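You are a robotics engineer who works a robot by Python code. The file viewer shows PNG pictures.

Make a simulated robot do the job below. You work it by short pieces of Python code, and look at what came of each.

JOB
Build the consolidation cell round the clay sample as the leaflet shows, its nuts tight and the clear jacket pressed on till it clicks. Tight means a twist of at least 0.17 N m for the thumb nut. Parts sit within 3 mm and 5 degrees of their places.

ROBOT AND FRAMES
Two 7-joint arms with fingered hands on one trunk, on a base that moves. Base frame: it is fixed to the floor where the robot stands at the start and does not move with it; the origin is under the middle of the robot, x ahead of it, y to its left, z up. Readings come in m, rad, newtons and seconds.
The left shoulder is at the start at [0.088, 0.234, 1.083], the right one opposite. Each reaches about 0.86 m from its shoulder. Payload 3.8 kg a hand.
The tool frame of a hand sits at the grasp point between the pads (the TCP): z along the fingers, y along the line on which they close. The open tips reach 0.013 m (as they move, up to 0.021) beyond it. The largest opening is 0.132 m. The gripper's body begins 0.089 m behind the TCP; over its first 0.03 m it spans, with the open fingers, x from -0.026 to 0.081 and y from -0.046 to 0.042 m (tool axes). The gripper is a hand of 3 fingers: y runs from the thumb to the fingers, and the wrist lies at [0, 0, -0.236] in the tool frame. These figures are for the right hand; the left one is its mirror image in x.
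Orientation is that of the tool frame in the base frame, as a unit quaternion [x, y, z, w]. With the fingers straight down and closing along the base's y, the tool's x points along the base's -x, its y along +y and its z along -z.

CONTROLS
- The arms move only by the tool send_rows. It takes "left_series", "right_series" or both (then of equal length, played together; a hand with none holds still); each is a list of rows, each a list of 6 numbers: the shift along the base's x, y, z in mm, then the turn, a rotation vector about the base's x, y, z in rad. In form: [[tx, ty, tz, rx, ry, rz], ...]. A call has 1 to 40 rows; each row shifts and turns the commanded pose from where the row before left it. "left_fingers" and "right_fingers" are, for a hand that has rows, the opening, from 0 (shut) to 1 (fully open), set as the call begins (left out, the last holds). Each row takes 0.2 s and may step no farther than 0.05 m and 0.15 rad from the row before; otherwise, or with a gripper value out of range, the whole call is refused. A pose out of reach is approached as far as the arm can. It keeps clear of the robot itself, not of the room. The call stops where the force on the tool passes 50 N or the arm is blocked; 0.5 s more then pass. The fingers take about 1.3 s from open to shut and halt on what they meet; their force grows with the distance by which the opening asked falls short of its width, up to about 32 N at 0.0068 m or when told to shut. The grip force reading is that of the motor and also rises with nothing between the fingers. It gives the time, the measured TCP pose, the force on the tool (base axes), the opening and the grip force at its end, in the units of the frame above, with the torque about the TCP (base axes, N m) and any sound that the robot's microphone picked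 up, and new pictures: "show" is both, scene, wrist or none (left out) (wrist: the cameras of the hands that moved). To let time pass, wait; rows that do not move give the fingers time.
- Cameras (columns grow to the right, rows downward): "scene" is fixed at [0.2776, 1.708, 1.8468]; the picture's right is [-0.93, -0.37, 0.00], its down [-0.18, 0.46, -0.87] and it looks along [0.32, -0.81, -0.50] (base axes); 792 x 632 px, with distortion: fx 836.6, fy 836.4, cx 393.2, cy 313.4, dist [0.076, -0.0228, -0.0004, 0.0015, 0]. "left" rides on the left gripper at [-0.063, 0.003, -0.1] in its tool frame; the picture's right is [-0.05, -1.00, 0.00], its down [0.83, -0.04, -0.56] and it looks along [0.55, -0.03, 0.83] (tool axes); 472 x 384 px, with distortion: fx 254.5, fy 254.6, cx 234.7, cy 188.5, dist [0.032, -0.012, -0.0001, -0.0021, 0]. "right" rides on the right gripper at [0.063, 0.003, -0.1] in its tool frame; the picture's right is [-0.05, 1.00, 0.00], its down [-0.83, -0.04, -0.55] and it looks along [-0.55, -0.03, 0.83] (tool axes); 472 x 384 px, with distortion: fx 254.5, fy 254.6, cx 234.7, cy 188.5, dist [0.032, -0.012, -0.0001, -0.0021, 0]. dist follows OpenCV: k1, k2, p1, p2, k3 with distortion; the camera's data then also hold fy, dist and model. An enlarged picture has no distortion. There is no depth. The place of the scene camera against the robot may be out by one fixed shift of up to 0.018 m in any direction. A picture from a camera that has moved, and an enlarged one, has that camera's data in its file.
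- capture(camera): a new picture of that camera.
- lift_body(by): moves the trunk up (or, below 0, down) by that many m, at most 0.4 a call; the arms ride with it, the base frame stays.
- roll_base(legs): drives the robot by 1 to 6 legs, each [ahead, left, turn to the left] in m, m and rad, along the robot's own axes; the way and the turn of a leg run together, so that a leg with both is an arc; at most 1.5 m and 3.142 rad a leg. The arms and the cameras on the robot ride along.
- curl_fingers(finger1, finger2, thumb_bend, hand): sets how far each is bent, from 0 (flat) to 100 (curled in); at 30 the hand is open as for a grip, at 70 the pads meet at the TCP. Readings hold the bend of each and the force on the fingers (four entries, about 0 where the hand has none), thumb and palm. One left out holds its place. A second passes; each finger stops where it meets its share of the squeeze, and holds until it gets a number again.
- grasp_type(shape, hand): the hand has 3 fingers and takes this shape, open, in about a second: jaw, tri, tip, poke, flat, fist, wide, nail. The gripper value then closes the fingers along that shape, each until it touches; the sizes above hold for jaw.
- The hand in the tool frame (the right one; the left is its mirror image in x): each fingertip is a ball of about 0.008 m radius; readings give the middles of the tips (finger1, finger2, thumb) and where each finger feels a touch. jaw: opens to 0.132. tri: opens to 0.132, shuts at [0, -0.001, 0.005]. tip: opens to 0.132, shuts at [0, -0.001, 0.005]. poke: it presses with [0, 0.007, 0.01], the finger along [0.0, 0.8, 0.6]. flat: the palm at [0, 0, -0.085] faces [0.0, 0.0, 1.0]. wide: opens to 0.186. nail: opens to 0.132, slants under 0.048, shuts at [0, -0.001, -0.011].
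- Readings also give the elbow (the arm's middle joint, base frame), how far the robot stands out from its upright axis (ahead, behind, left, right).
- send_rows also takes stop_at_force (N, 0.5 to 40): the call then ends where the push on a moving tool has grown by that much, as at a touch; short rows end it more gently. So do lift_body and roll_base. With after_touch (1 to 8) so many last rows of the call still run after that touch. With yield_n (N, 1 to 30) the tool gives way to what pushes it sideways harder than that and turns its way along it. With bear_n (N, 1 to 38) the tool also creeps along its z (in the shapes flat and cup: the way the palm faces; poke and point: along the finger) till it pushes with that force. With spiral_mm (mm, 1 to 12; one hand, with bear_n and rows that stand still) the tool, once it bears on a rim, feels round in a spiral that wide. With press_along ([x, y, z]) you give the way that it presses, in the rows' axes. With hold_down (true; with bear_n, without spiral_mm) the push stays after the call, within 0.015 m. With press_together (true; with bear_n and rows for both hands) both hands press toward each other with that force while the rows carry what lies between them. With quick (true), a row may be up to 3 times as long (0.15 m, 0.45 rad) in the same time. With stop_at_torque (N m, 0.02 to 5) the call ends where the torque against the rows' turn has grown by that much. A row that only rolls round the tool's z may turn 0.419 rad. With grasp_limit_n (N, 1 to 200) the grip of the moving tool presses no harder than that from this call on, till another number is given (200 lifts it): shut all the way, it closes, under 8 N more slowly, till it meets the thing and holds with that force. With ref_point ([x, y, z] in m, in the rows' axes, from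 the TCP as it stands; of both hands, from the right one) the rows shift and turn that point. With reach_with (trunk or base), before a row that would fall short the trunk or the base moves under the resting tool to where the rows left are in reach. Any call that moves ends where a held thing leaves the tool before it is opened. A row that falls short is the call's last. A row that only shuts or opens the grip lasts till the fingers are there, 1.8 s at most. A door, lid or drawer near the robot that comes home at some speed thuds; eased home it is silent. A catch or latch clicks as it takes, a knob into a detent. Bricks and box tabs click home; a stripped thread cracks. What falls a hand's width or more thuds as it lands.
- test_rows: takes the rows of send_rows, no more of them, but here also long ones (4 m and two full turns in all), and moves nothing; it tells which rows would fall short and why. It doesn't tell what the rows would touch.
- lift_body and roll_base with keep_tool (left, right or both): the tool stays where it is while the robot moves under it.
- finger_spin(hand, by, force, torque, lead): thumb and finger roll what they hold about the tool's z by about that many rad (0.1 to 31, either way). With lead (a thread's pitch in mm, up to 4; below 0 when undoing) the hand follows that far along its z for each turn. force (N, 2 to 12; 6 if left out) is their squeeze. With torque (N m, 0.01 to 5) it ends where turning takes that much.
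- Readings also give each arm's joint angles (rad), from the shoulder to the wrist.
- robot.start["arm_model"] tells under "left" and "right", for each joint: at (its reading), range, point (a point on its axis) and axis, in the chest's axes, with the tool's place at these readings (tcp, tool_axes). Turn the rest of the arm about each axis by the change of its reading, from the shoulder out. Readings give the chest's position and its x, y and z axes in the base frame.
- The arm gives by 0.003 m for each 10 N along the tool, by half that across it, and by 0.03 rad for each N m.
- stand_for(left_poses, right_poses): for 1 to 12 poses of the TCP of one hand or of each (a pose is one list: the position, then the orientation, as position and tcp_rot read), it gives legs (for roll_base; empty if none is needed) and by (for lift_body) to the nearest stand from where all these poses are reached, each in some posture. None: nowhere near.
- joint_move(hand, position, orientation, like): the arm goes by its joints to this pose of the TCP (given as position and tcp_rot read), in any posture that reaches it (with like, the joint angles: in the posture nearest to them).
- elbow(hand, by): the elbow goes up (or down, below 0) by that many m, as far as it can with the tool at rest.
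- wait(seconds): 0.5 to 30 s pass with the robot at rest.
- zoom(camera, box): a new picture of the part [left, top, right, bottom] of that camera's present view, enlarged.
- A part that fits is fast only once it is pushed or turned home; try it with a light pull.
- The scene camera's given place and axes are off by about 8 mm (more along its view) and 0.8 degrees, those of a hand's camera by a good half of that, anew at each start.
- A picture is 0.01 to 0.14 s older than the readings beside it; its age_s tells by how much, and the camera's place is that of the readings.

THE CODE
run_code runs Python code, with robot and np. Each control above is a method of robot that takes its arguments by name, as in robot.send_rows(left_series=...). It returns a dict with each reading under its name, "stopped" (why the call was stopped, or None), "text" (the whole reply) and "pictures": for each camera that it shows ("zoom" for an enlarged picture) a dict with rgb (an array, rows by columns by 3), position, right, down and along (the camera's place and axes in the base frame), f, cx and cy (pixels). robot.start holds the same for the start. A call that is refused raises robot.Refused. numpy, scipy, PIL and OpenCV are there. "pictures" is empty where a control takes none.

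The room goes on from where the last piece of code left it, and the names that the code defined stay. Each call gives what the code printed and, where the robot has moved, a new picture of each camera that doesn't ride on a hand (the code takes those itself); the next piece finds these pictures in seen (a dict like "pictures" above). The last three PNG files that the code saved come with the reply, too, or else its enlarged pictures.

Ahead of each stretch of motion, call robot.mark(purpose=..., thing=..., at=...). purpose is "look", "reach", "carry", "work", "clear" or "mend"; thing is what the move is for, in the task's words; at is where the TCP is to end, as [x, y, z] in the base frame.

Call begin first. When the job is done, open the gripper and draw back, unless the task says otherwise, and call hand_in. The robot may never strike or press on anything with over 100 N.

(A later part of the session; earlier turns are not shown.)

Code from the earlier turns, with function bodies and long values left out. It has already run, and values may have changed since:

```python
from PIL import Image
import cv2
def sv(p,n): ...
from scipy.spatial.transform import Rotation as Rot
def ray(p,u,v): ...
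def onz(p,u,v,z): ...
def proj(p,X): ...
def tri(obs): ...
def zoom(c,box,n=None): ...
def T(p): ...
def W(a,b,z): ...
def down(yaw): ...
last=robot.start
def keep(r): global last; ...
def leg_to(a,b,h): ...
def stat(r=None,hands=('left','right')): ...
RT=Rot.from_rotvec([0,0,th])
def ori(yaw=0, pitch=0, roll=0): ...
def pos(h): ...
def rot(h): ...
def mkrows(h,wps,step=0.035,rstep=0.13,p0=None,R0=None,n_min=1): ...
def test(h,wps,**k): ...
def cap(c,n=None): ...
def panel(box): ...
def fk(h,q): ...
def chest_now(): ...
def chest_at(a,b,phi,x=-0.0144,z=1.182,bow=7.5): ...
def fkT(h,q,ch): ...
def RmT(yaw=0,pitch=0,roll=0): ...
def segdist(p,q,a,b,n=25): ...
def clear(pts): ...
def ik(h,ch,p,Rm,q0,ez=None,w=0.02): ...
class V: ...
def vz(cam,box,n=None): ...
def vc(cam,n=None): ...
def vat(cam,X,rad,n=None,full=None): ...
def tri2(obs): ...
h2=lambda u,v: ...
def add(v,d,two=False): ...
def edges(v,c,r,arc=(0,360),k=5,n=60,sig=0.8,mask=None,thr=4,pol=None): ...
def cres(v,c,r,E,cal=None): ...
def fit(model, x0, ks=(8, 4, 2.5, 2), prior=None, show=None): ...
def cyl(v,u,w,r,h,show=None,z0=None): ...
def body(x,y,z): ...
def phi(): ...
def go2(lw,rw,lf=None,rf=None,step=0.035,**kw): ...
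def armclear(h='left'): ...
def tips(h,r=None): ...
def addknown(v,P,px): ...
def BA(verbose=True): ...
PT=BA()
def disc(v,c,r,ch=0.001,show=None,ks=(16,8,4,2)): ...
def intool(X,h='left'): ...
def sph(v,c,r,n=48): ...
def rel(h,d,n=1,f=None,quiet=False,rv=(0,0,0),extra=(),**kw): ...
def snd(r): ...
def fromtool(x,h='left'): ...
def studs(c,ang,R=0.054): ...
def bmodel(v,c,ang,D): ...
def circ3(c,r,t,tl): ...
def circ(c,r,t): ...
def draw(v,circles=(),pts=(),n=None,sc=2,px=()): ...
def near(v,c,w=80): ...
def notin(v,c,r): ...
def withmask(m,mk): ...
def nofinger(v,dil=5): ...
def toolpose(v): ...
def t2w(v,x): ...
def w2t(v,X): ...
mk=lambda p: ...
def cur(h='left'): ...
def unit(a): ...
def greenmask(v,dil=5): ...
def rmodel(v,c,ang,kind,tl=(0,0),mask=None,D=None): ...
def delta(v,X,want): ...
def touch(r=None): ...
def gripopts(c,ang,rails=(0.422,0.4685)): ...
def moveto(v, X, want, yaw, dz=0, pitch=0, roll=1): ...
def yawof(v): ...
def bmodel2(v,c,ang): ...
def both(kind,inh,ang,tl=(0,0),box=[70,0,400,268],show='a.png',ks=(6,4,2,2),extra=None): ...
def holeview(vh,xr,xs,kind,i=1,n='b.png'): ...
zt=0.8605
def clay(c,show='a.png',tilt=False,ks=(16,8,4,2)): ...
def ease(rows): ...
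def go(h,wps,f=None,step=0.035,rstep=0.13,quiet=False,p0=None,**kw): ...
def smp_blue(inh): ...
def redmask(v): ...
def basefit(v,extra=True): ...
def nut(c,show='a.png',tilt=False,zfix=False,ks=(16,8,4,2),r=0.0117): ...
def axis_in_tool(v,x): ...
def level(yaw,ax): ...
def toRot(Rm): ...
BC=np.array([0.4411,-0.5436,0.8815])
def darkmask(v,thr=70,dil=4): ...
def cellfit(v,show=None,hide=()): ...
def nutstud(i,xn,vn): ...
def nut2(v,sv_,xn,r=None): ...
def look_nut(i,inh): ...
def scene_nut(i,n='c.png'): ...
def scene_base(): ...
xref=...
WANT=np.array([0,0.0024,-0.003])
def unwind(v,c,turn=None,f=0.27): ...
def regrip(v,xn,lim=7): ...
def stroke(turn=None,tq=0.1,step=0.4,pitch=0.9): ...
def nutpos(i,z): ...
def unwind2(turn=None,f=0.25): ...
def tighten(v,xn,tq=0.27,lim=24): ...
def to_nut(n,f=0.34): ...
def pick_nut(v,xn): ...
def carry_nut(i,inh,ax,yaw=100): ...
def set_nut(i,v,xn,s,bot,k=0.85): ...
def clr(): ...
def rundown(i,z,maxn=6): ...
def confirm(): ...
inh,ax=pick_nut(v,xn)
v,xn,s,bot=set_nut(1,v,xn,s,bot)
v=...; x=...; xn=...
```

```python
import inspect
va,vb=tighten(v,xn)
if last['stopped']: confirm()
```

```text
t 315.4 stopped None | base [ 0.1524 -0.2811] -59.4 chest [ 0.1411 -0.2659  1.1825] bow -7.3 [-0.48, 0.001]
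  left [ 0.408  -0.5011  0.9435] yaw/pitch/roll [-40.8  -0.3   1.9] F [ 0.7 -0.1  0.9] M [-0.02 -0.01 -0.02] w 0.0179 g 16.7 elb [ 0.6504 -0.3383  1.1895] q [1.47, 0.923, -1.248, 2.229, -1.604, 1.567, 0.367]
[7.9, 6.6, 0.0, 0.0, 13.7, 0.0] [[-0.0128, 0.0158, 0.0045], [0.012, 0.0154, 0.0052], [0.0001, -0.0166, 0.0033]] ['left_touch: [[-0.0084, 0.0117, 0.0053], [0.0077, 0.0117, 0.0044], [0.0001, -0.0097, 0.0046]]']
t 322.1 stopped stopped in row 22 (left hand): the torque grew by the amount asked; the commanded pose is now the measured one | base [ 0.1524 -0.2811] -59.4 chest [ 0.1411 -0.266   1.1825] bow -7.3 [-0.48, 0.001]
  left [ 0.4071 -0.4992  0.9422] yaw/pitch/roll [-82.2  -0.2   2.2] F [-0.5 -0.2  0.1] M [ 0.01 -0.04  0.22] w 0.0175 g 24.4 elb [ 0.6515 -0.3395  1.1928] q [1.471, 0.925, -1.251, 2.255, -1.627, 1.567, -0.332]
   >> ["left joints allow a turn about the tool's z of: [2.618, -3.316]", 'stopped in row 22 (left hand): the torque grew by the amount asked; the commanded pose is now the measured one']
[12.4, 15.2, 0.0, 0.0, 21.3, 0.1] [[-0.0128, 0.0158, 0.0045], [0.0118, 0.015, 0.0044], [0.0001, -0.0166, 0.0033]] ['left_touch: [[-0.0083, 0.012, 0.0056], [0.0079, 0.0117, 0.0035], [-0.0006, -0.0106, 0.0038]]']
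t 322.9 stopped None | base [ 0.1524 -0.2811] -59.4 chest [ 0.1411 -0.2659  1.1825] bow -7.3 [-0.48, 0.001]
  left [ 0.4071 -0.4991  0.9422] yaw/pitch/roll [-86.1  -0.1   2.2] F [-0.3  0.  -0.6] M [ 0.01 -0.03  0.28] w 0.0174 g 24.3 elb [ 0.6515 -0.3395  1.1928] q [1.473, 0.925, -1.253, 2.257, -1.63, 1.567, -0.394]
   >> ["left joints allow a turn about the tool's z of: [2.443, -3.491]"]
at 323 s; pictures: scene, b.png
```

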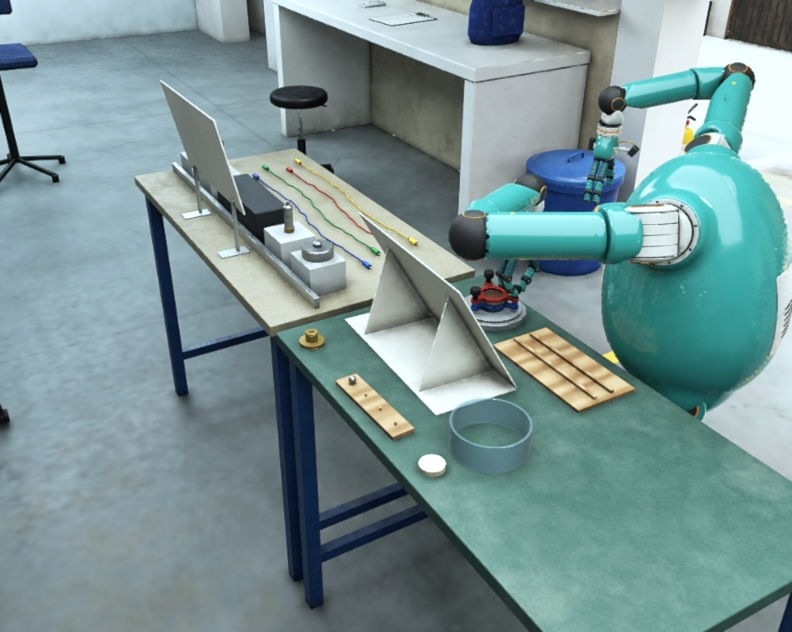

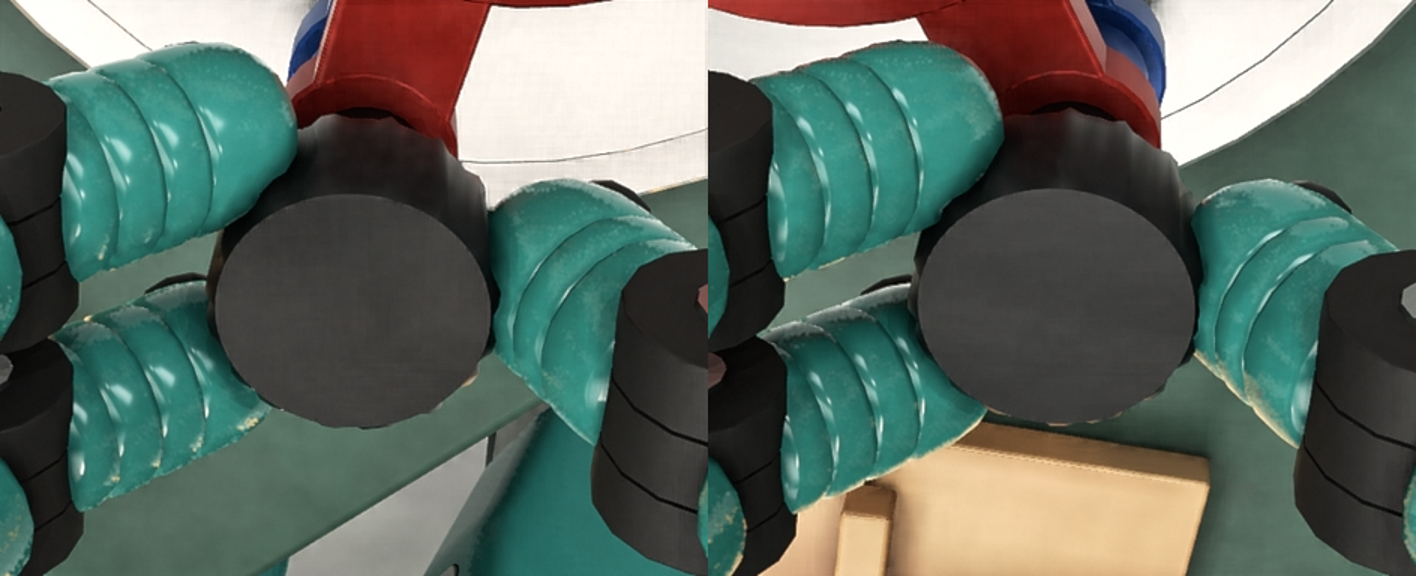

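```python
p0=cur()
lw=[((p0[0],p0[1],0.985),None,0.022),((p0[0]+0.04,p0[1]+0.11,1.04),ori(-70)),((0.58,-0.18,1.06),ori(-40)),((0.76,-0.13,1.04),ori(-15)),((0.845,-0.1385,0.98),ori(-1.6,0,1)),((0.855,-0.1385,0.912),None)]
rows=mkrows('left',lw,p0=p0);print(len(rows));print(robot.test_rows(left_series=rows)['text'])
```

```text
25
left hand would fall short: row 6, 7, 8, 9, 10, 11, 12, 13, 14 (row 6: joint 4, 6 at its end (1 is at the shoulder); short by 0.012 m and 0.017 rad; another posture of the arm reaches the last pose; with reach_with the robot looks for a place from which the rows are in reach)
left fingertips at the last pose, as now bent (base frame): [[0.643, 0.596, 0.908], [0.627, 0.578, 0.909], [0.659, 0.565, 0.909]]
at 323 s; pictures: scene
```

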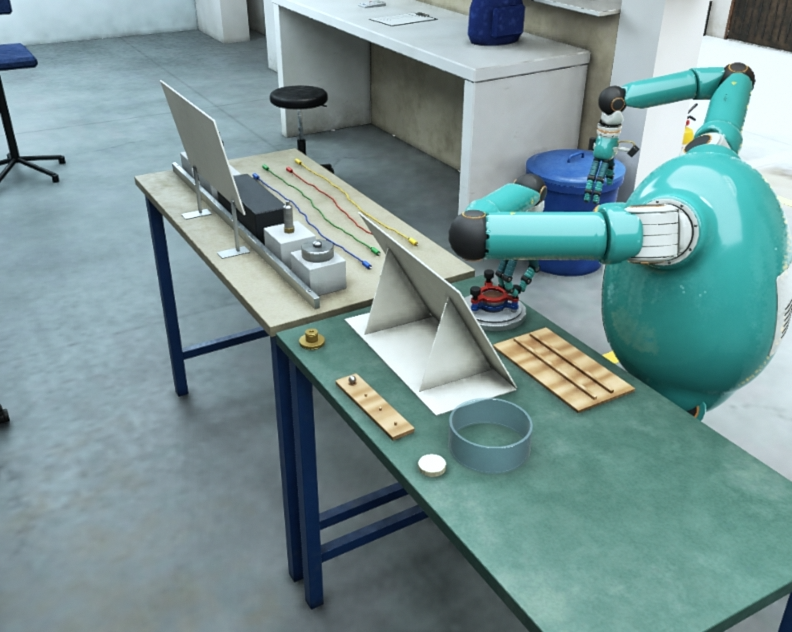

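```python
p0=cur()
def sim(lw,p0,q0=None,ch=None,ez=None):
    q=np.array(last['left_joint angles'] if q0 is None else q0);ch=ch or chest_now();p=np.array(p0);R=rot('left');out=[]
    for wp in lw:
        R2=wp[1] if len(wp)>1 and wp[1] is not None else R
        for s in (0.5,1):
            pp=p+(np.array(wp[0])-p)*s;RR=Rot.from_rotvec((R2*R.inv()).as_rotvec()*s)*R
            q,e,pts=ik('left',ch,pp,(RT.inv()*RR).as_matrix(),q)
            print(pp.round(3),'err %.4f'%e,'elb',pts[3].round(3),'clr %.3f'%clear(pts),q.round(2))
        p=np.array(wp[0]);R=R2
lw=[((p0[0],p0[1],0.985),None,0.022),((p0[0]+0.05,p0[1]+0.015,1.10),ori(-70)),((0.63,-0.39,1.18),ori(-45)),((0.76,-0.24,1.17),ori(-22)),((0.85,-0.145,1.03),ori(-1.6,0,1)),((0.855,-0.1385,0.912),None)]
rows=mkrows('left',lw,p0=p0);print(len(rows));print(robot.test_rows(left_series=rows)['text'])
sim(lw,p0)
```

```text
29
every row is in reach
left fingertips at the last pose, as now bent (base frame): [[0.643, 0.596, 0.907], [0.627, 0.578, 0.908], [0.659, 0.566, 0.909]]
[ 0.407 -0.5    0.963] err 0.0000 elb [ 0.65  -0.339  1.204] clr 0.113 [ 1.51  0.94 -1.22  2.26 -1.57  1.59 -0.4 ]
[ 0.407 -0.5    0.985] err 0.0000 elb [ 0.65  -0.339  1.217] clr 0.123 [ 1.55  0.95 -1.18  2.26 -1.51  1.61 -0.4 ]
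[ 0.432 -0.492  1.042] err 0.0000 elb [ 0.661 -0.308  1.251] clr 0.145 [ 1.62  1.08 -1.09  2.23 -1.34  1.66 -0.37]
[ 0.457 -0.485  1.1  ] err 0.0000 elb [ 0.665 -0.278  1.279] clr 0.169 [ 1.69  1.18 -1.02  2.17 -1.19  1.73 -0.34]
[ 0.544 -0.437  1.14 ] err 0.0000 elb [ 0.676 -0.182  1.294] clr 0.196 [ 1.67  1.48 -0.96  2.11 -1.1   1.8  -0.43]
[ 0.63 -0.39  1.18] err 0.0000 elb [ 0.665 -0.116  1.303] clr 0.233 [ 1.66  1.69 -0.96  1.94 -1.09  1.92 -0.56]
[ 0.695 -0.315  1.175] err 0.0000 elb [ 0.637 -0.041  1.307] clr 0.258 [ 1.6   1.95 -1.03  1.88 -1.12  1.89 -0.7 ]
[ 0.76 -0.24  1.17] err 0.0000 elb [ 0.609 -0.     1.31 ] clr 0.271 [ 1.55  2.11 -1.12  1.72 -1.18  1.86 -0.85]
[ 0.805 -0.192  1.1  ] err 0.0000 elb [0.595 0.017 1.31 ] clr 0.234 [ 1.46  2.18 -1.33  1.67 -1.21  1.63 -0.9 ]
[ 0.85  -0.145  1.03 ] err 0.0000 elb [0.601 0.012 1.307] clr 0.216 [ 1.37  2.16 -1.54  1.53 -1.19  1.41 -0.93]
[ 0.852 -0.142  0.971] err 0.0000 elb [0.611 0.003 1.301] clr 0.187 [ 1.32  2.12 -1.67  1.54 -1.16  1.22 -0.95]
[ 0.855 -0.138  0.912] err 0.0000 elb [ 0.626 -0.013  1.291] clr 0.170 [ 1.25  2.04 -1.78  1.52 -1.12  1.04 -0.97]
at 323 s; pictures: scene
```

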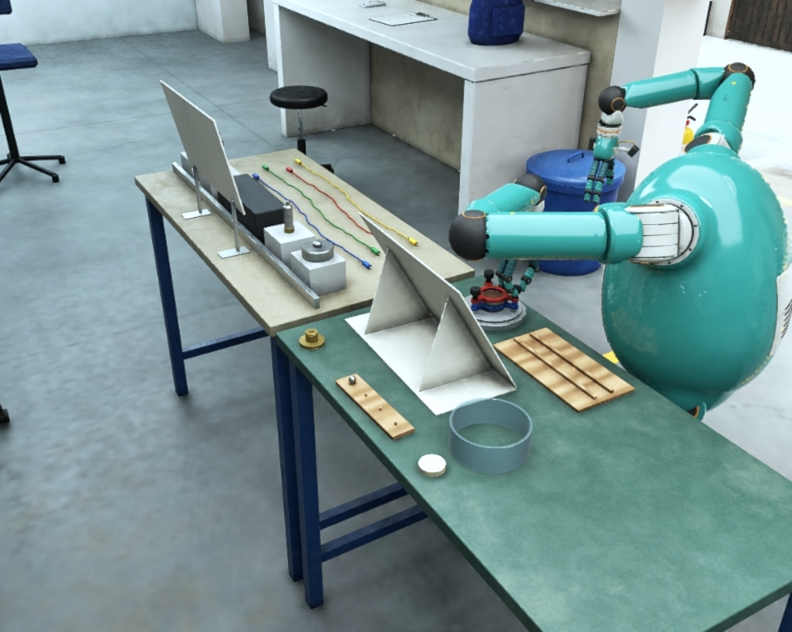

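```python
import linecache
robot.mark(purpose='clear',thing='thumb nut',at=list(W(*(pos('left')+[0,0,0.04]))))
rel('left',(0,0,0),n=1,f=0.34,quiet=True)
p0=cur()
lw[0]=((p0[0],p0[1],0.985),None,0.022)
robot.mark(purpose='reach',thing='top porous stone',at=list(W(0.855,-0.1385,0.876)))
rows=ease(mkrows('left',lw,p0=p0))
keep(robot.send_rows(left_series=rows,left_fingers=0.52));stat(None,('left',));armclear()
vf=vc('left','a.png')
v=vat('left',[0.855,-0.1385,0.868],0.04)
xw=fit(lambda x:[(v,(x[0],x[1],x[2]-0.001),0.0247,dict(n=90,mask=nofinger(v)))],[0.855,-0.1385,0.8705],ks=(16,8,4,2),show='b.png');print(w2t(v,xw))
```

```text
t 330.6 stopped None | base [ 0.1524 -0.2811] -59.4 chest [ 0.1416 -0.2654  1.183 ] bow -7.1 [-0.48, 0.001]
  left [ 0.856  -0.1383  0.9133] yaw/pitch/roll [-2.  -0.   0.9] F [ 0.1 -0.7  0.3] M [ 0.02 -0.01  0.01] w 0.0673 g 0.0 elb [ 0.6285 -0.0153  1.2917] q [1.19, 2.039, -1.731, 1.522, -1.108, 1.03, -0.979]
arm clearance 0.171
fit [ 0.8536 -0.1389  0.8718] med px 0.06 n [90]
[ 0.0018 -0.0001  0.0406]
at 331 s; pictures: scene, a.png, b.png
```

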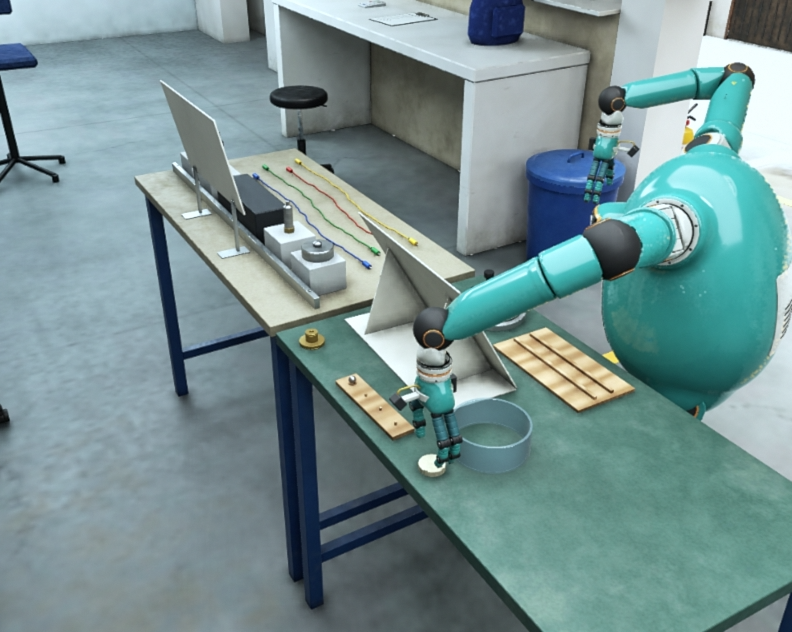

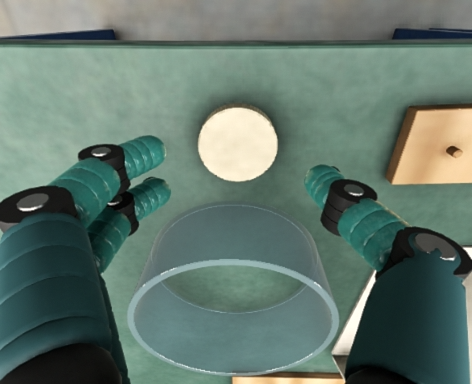

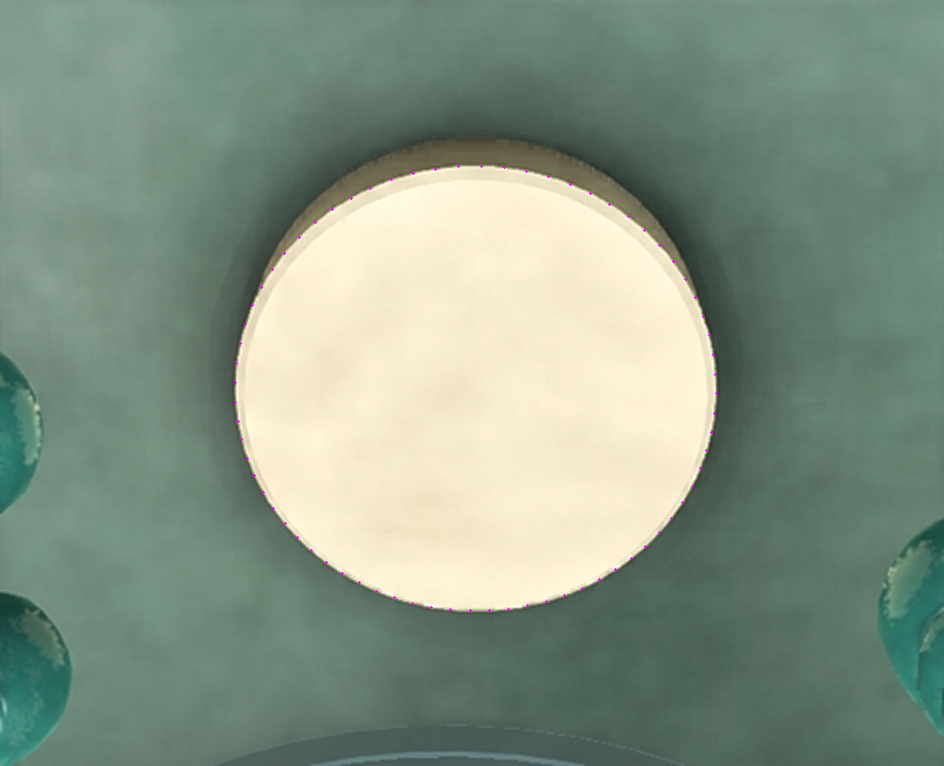

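```python
vj=vz('left',[110,185,355,384],'a.png')
nf=nofinger(vj)
xj=fit(lambda x:[(vj,(x[0],x[1],zt+x[3]),x[2],dict(n=120)),(vj,(x[0],x[1],zt+x[3]),x[4],dict(n=120)),(vj,(x[0],x[1],zt),x[2],dict(arc=(-50,50)))],[0.7317,-0.1376,0.0756,0.0572,0.0716],ks=(6,4,3,2),show='b.png')
vat('scene',[0.855,-0.1385,0.95],0.09,'c.png')
print(last['left_fingertips'],last['left_bend'])
```

```text
fit [ 0.729  -0.1386  0.0762  0.0569  0.0712] med px 0.23 n [115, 119, 55]
[[-0.0114, 0.0418, 0.0054], [0.0123, 0.0416, 0.0052], [0.0, -0.0436, 0.0038]] [49.0, 50.0, 49.0]
at 331 s; pictures: a.png, b.png, c.png
```

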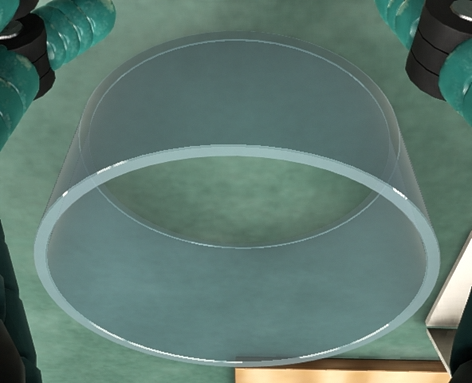

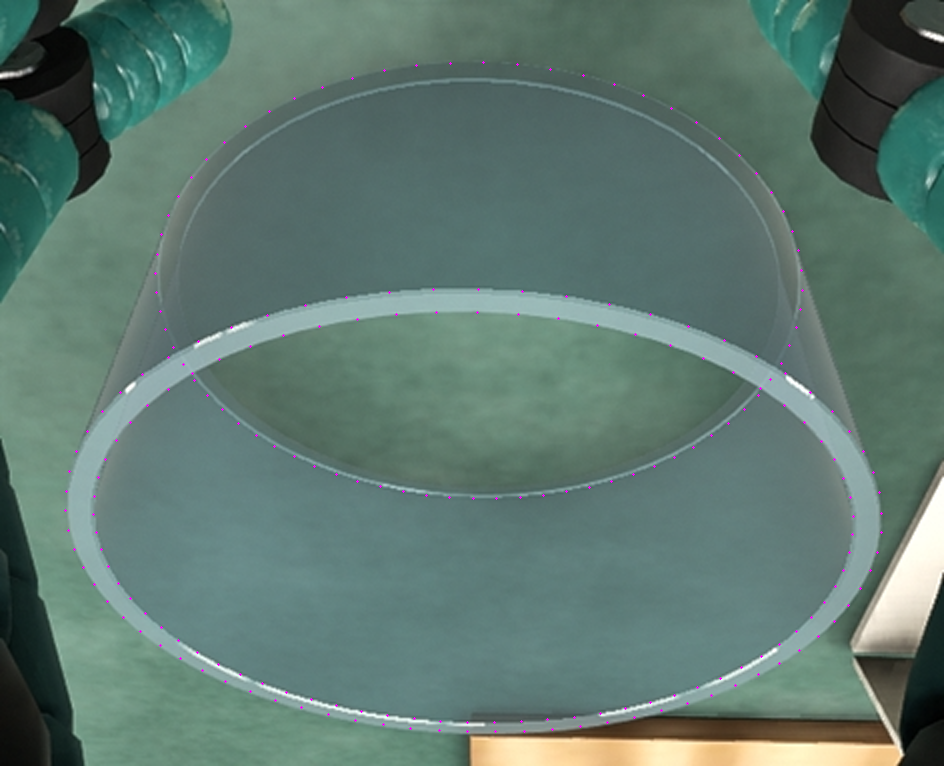

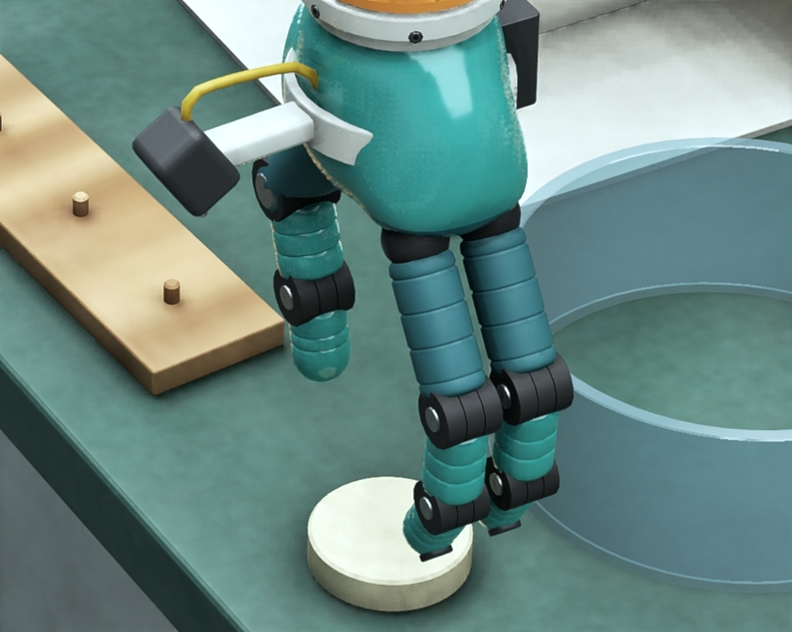

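```python
d=delta(v,xw,[0,0,0.0075])
rel('left',(d[0],d[1],d[2]+0.009),n=2,f=0.46,extra=[(0,0,-0.005),(0,0,-0.0025),(0,0,-0.0015)])
v=vat('left',xw-[0,0,0.003],0.04)
xw=fit(lambda x:[(v,(x[0],x[1],x[2]-0.001),0.0247,dict(n=90,mask=nofinger(v)))],xw,ks=(16,8,4,2),show='b.png');print(w2t(v,xw))
vat('scene',[0.855,-0.1385,0.89],0.05,'c.png');print(last['left_fingertips'])
```

```text
t 332.0 stopped None | base [ 0.1524 -0.2811] -59.4 chest [ 0.1415 -0.2654  1.183 ] bow -7.1 [-0.48, 0.001]
  left [ 0.8539 -0.1385  0.8786] yaw/pitch/roll [-2.   0.1  0.9] F [-0.8  0.1 -0.1] M [-0.03 -0.04  0.01] w 0.0604 g 0.0 elb [ 0.6367 -0.0204  1.2836] q [1.141, 1.984, -1.775, 1.51, -1.084, 0.932, -0.988]
   >> ["left joints allow a turn about the tool's z of: [1.92, -4.014]"]
fit [ 0.8543 -0.1383  0.8722] med px 0.09 n [90]
[0.0003 0.0002 0.0069]
[[-0.0121, 0.0379, 0.0055], [0.0122, 0.0379, 0.0055], [0.0004, -0.0388, 0.0048]]
at 332 s; pictures: scene, b.png, c.png
```

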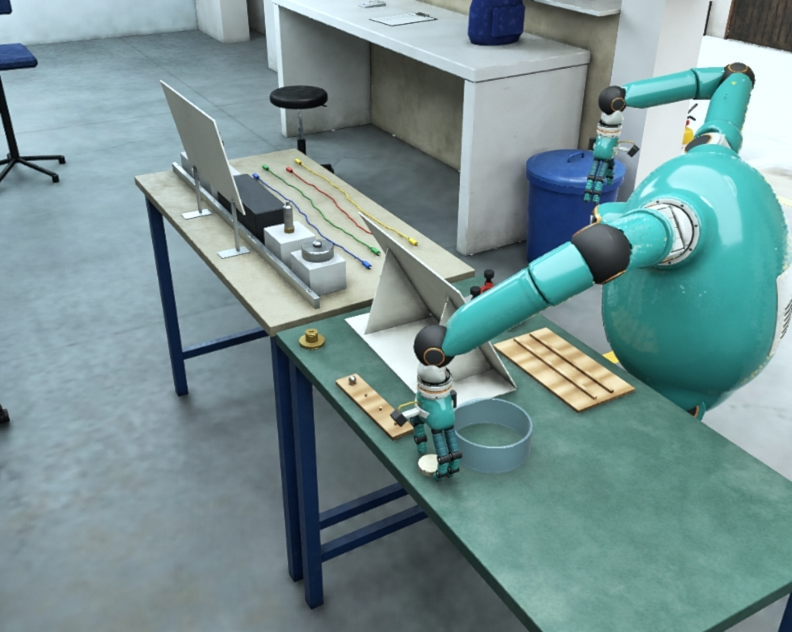

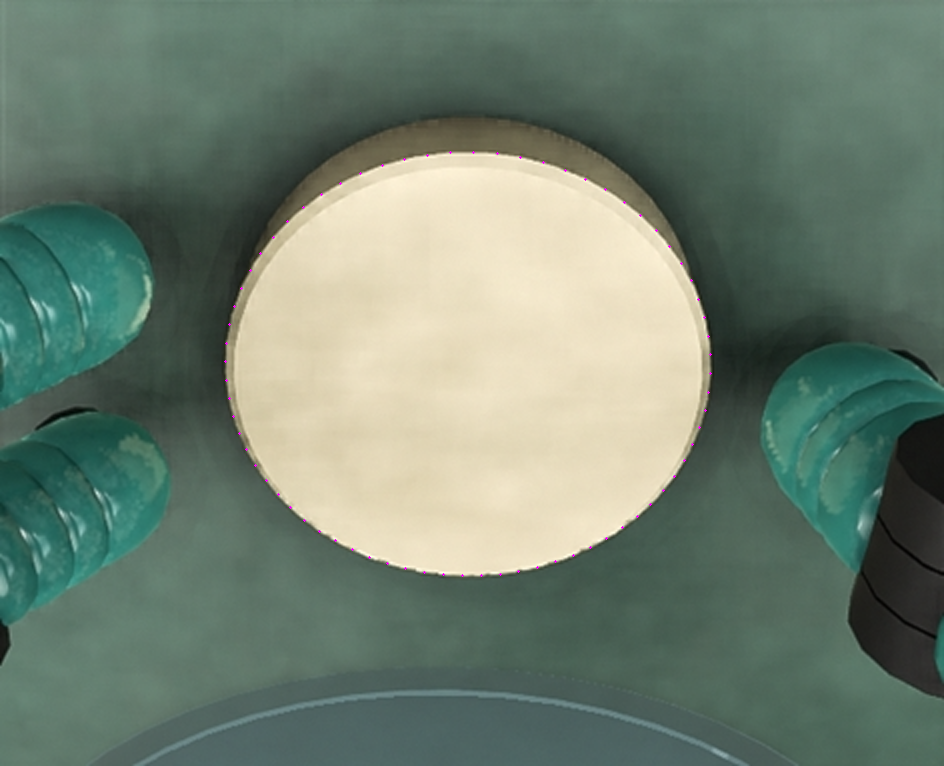

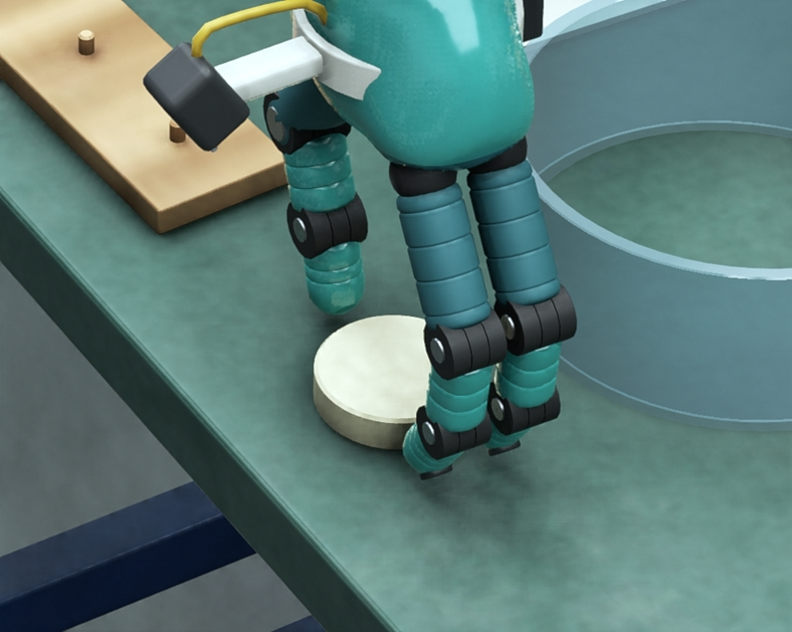

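```python
rel('left',(0.0,0.0,-0.0028),n=1,quiet=True)
r=keep(robot.send_rows(left_series=[[0.]*6],left_fingers=0.0,grasp_limit_n=10));stat(r,('left',));touch()
v=vat('left',xw-[0,0,0.003],0.04)
xw=fit(lambda x:[(v,(x[0],x[1],x[2]-0.001),0.0247,dict(n=90,mask=nofinger(v)))],xw,ks=(8,4,2),show='a.png');print(w2t(v,xw))
```

```text
t 333.9 stopped None | base [ 0.1524 -0.2811] -59.4 chest [ 0.1415 -0.2654  1.183 ] bow -7.1 [-0.48, 0.001]
  left [ 0.8542 -0.1382  0.877 ] yaw/pitch/roll [-2.  -0.1  0.8] F [-1.3  0.3 -0.1] M [-0.04 -0.02  0.01] w 0.0433 g 9.9 elb [ 0.6338 -0.0246  1.2846] q [1.138, 1.981, -1.778, 1.508, -1.08, 0.925, -0.988]
[2.7, 2.5, 0.0, 0.1, 5.1, 0.1] [[-0.0121, 0.0281, 0.0047], [0.012, 0.0286, 0.0054], [0.0002, -0.0308, 0.0041]] ['left_touch: [[-0.009, 0.0226, 0.006], [0.0092, 0.0225, 0.0053], [-0.0001, -0.024, 0.0055]]']
fit [ 0.8539 -0.1383  0.872 ] med px 0.12 n [69]
[0.0004 0.0007 0.0046]
at 334 s; pictures: scene, a.png
```

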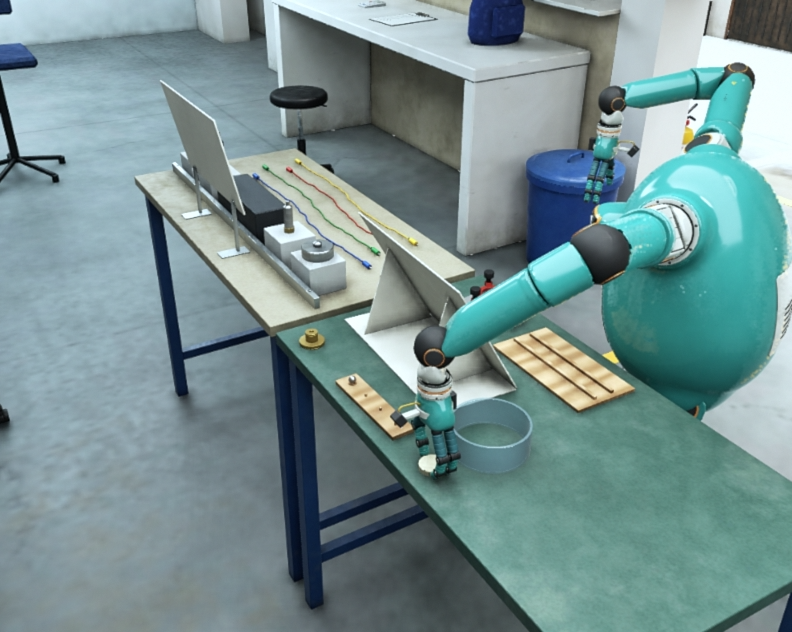

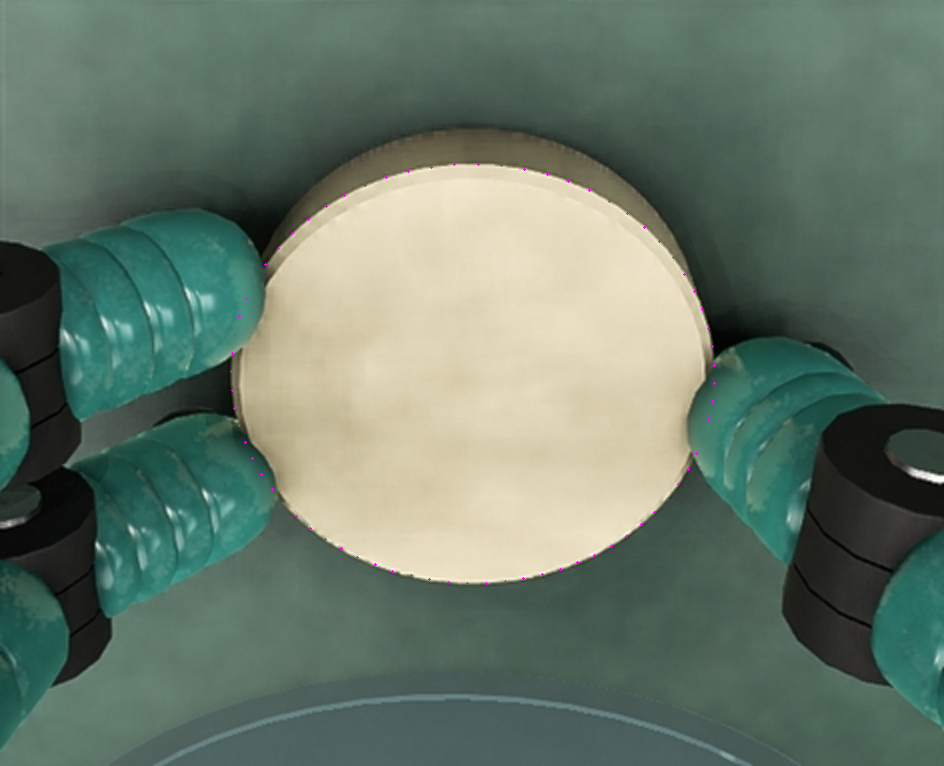

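```python
robot.mark(purpose='carry',thing='top porous stone',at=list(W(BC[0],BC[1],0.932)))
r=keep(robot.send_rows(left_series=[[0,0,6.,0,0,0]]*4));stat(r,('left',));touch()
c=t2w(vc('left'),[0.0004,0.0007,0.0046])
v=vat('left',c-[0,0,0.003],0.04)
xw=fit(lambda x:[(v,(x[0],x[1],x[2]-0.001,x[3],x[4]),0.0247,dict(n=120,mask=nofinger(v)))],list(c)+[0,0],ks=(8,4,2),show='a.png');print(w2t(v,xw[:3]),axis_in_tool(v,xw))
vf=vc('left');Image.fromarray(cv2.resize(vf.rgb,None,fx=3,fy=3,interpolation=cv2.INTER_CUBIC)).save('b.png')
vat('scene',c+[0,0,0.015],0.05,'c.png')
```

```text
t 335.0 stopped None | base [ 0.1524 -0.2811] -59.4 chest [ 0.1414 -0.2653  1.183 ] bow -7.1 [-0.48, 0.001]
  left [ 0.8539 -0.1377  0.8996] yaw/pitch/roll [-2.  -0.1  0.8] F [ 0.3 -0.9 -0.6] M [-0.01  0.03 -0.01] w 0.0416 g 9.9 elb [ 0.6316 -0.0156  1.2919] q [1.155, 2.023, -1.733, 1.527, -1.1, 0.99, -0.979]
[4.4, 4.1, 0.1, 0.1, 8.2, 0.0] [[-0.0121, 0.0281, 0.0047], [0.012, 0.0286, 0.0054], [-0.0001, -0.0302, 0.0041]] ['left_touch: [[-0.0106, 0.0232, 0.0053], [0.0092, 0.0217, 0.0056], [0.0, -0.0236, 0.0063]]']
fit [ 0.8528 -0.1377  0.8947 -0.0133  0.0196] med px 0.09 n [89]
[0.0005 0.0009 0.0052] [-0.0166 -0.0032 -0.9999]
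at 335 s; pictures: scene, a.png, b.png, c.png
```

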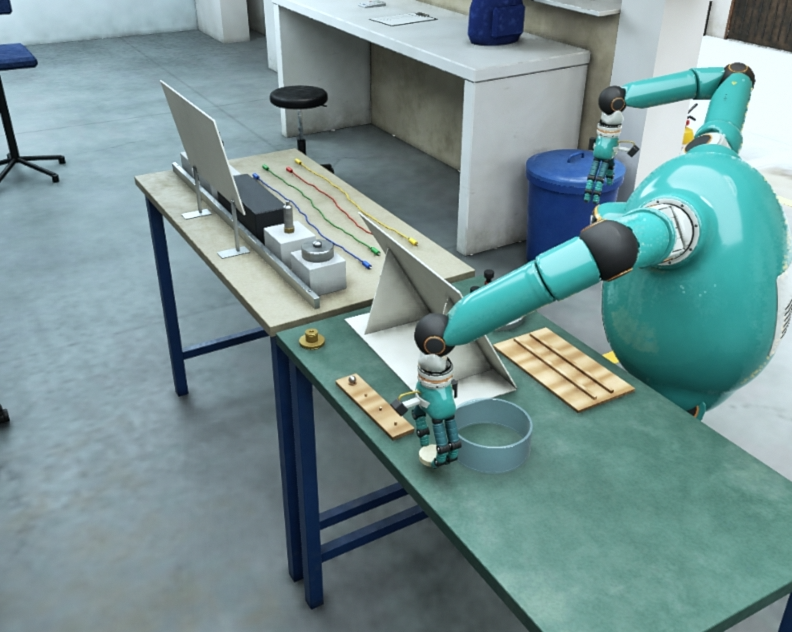

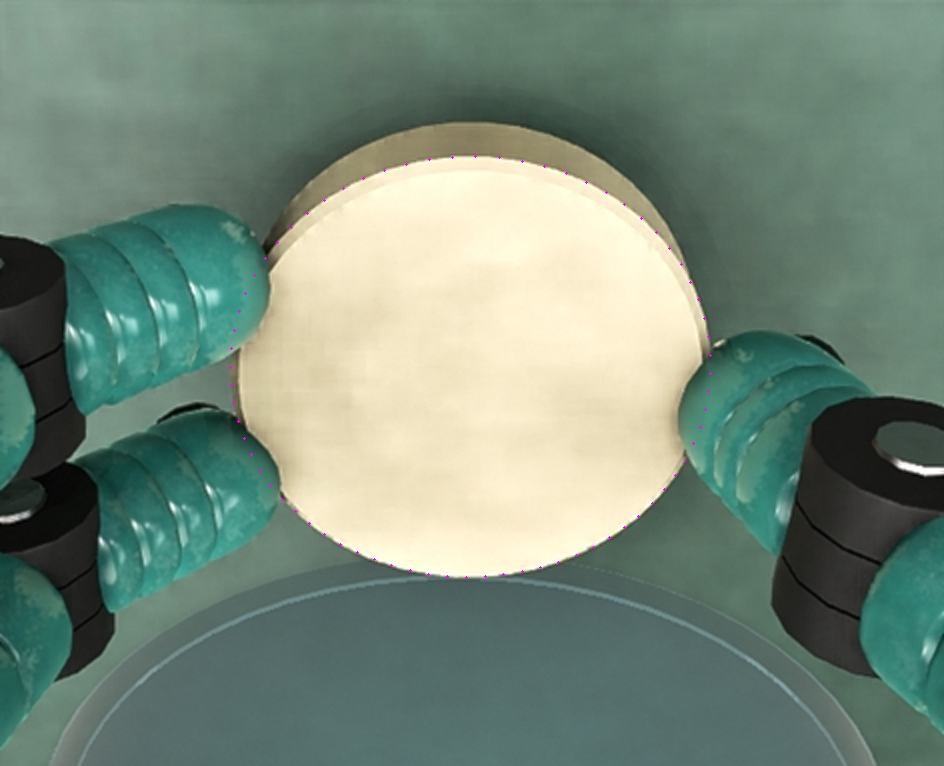

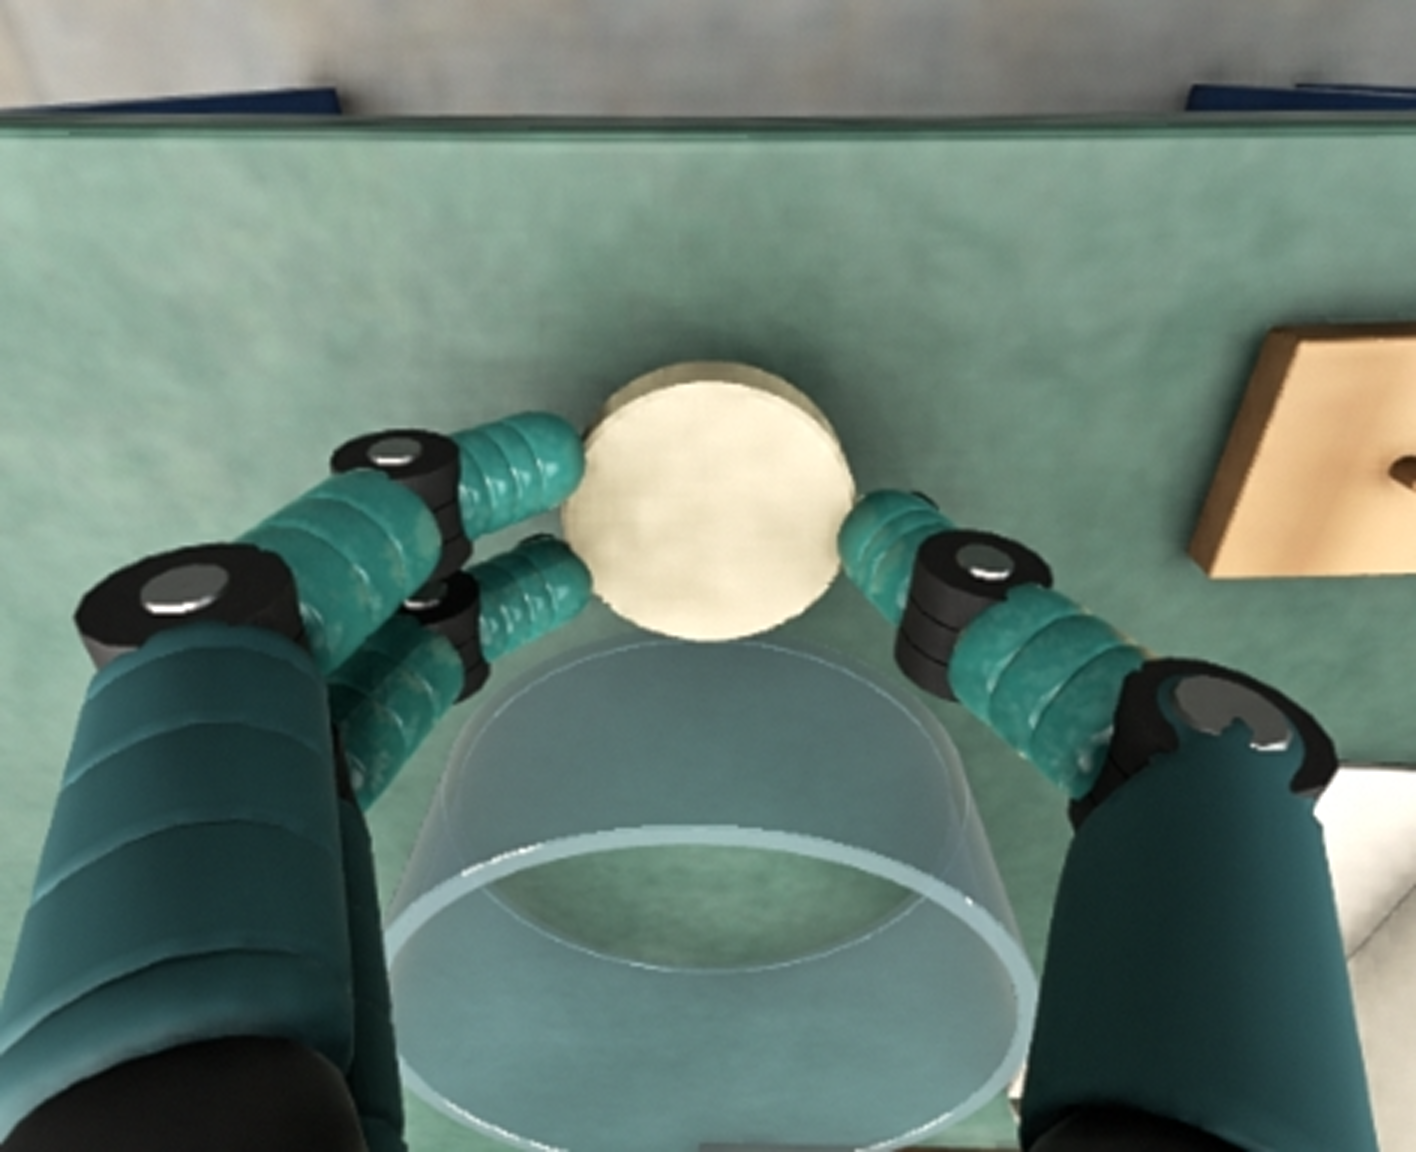

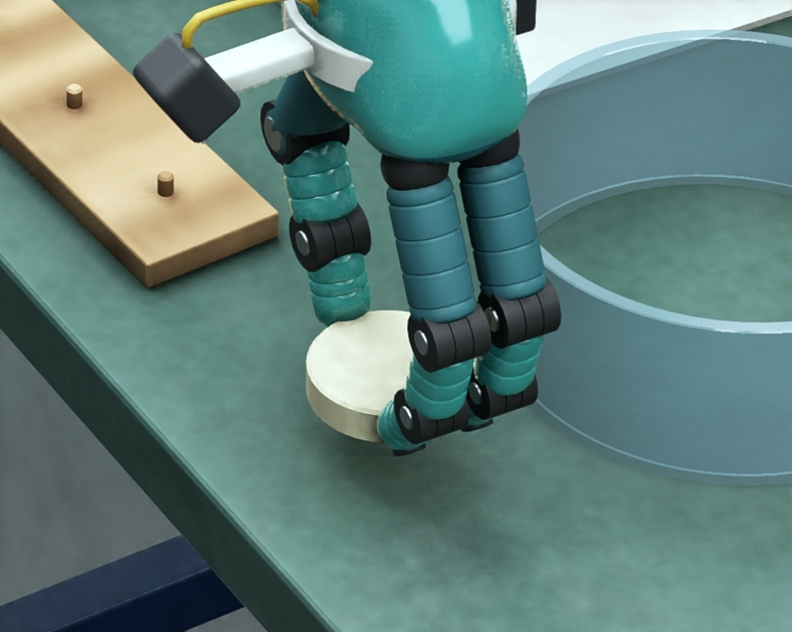

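```python
p,R=toolpose(vf)
def onx(v,u,w,x):
    o,_=v.pose();P=v.onz(u,w,0.5);p,R=toolpose(v);ot=R.T@(o-p);d=R.T@(P-o);s=(x-ot[0])/d[0];return ot+s*d
S3=lambda u:(u+0.5)/3-0.5
for nm,u,w,x in (('fDIP',395,451,-0.0225),('f2DIP',424,598,0.0015),('tDIP',984,561,-0.0105),('fPIP',184,588,-0.0235),('tPIP',1232,712,-0.013),('fDIPl',333,462,-0.0215),('fDIPr',459,452,-0.0215),('tDIPl',916,552,-0.0095),('tDIPr',1053,580,-0.0095),('tDIPfar',898,660,0.0095)):
    print(nm,onx(vf,S3(u),S3(w),x).round(4))
# clearance of capsules to the nut heads
def fing_pts(op=0.0):
    P=[]
    for x,s,y0,yd,zd in ((-0.012,1,0.0283,0.0455,-0.0135),(0.012,1,0.0283,0.0455,-0.0135),(0,-1,0.0302,0.047,-0.015)):
        for t in np.linspace(0,1,9): P.append([x,s*(y0+op+(yd-y0)*t),0.005+(zd-0.005)*t,0.008+0.001*t])
    return np.array(P)
```

```text
fDIP [-0.0225  0.0408 -0.0185]
f2DIP [ 0.0015  0.0417 -0.0162]
tDIP [-0.0105 -0.0354 -0.0187]
fPIP [-0.0235  0.0483 -0.0496]
tPIP [-0.013  -0.0504 -0.0487]
fDIPl [-0.0215  0.0477 -0.0204]
fDIPr [-0.0215  0.034  -0.0159]
tDIPl [-0.0095 -0.0271 -0.0155]
tDIPr [-0.0095 -0.0441 -0.021 ]
tDIPfar [ 0.0095 -0.0281 -0.0161]
at 335 s; pictures: none, as the robot has not moved
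```

```python
inh=w2t(v,xw[:3]);ax=axis_in_tool(v,xw)
axm=np.array([-0.008,-0.008,-1.]);axm/=np.linalg.norm(axm)
Rm=level(-3.6,axm);tp=np.array([BC[0]-0.0001,BC[1]-0.0004,0.949])-Rm@inh;p0=cur()
lw=[((0.852,-0.142,0.96),None,0.025),((0.845,-0.15,1.05),None),((0.77,-0.23,1.175),None),((0.63,-0.39,1.19),toRot(Rm)),((tp[0]+0.03,tp[1]+0.03,1.09),None),((tp[0],tp[1],1.0),None),(tp,None,0.025)]
rows=mkrows('left',lw,p0=p0,step=0.032);print(len(rows),robot.test_rows(left_series=rows)['text'].split('\n')[0]);sim(lw,p0);print(tp)
```

```text
33 every row is in reach
[ 0.853 -0.14   0.93 ] err 0.0000 elb [ 0.621 -0.008  1.298] clr 0.173 [ 1.18  2.07 -1.68  1.54 -1.12  1.07 -0.97]
[ 0.852 -0.142  0.96 ] err 0.0000 elb [ 0.613 -0.001  1.305] clr 0.182 [ 1.21  2.11 -1.62  1.55 -1.13  1.16 -0.96]
[ 0.848 -0.146  1.005] err 0.0000 elb [0.603 0.007 1.312] clr 0.200 [ 1.24  2.15 -1.52  1.56 -1.15  1.3  -0.94]
[ 0.845 -0.15   1.05 ] err 0.0000 elb [0.597 0.012 1.316] clr 0.225 [ 1.27  2.18 -1.42  1.54 -1.16  1.44 -0.92]
[ 0.808 -0.19   1.112] err 0.0000 elb [0.593 0.014 1.32 ] clr 0.246 [ 1.33  2.19 -1.22  1.64 -1.18  1.64 -0.74]
[ 0.77  -0.23   1.175] err 0.0000 elb [ 0.607 -0.001  1.317] clr 0.277 [ 1.41  2.11 -1.02  1.67 -1.17  1.87 -0.55]
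[ 0.7   -0.31   1.182] err 0.0000 elb [ 0.636 -0.04   1.308] clr 0.262 [ 1.5   1.95 -0.92  1.86 -1.12  1.91 -0.18]
[ 0.63 -0.39  1.19] err 0.0000 elb [ 0.667 -0.119  1.302] clr 0.233 [ 1.64  1.68 -0.9   1.93 -1.09  1.95  0.17]
[ 0.551 -0.452  1.14 ] err 0.0000 elb [ 0.677 -0.194  1.291] clr 0.188 [ 1.65  1.44 -0.96  2.06 -1.14  1.82  0.49]
[ 0.471 -0.515  1.09 ] err 0.0000 elb [ 0.663 -0.291  1.273] clr 0.164 [ 1.67  1.14 -1.06  2.07 -1.26  1.72  0.75]
[ 0.456 -0.53   1.045] err 0.0000 elb [ 0.659 -0.312  1.25 ] clr 0.145 [ 1.62  1.06 -1.12  2.08 -1.37  1.65  0.79]
[ 0.441 -0.545  1.   ] err 0.0000 elb [ 0.652 -0.333  1.226] clr 0.128 [ 1.56  0.98 -1.18  2.06 -1.48  1.6   0.83]
[ 0.441 -0.545  0.977] err 0.0000 elb [ 0.653 -0.333  1.213] clr 0.118 [ 1.53  0.97 -1.21  2.07 -1.53  1.57  0.83]
[ 0.441 -0.545  0.954] err 0.0000 elb [ 0.653 -0.334  1.201] clr 0.108 [ 1.49  0.95 -1.24  2.07 -1.58  1.54  0.83]
[ 0.4414 -0.5449  0.9543]
at 335 s; pictures: scene
```

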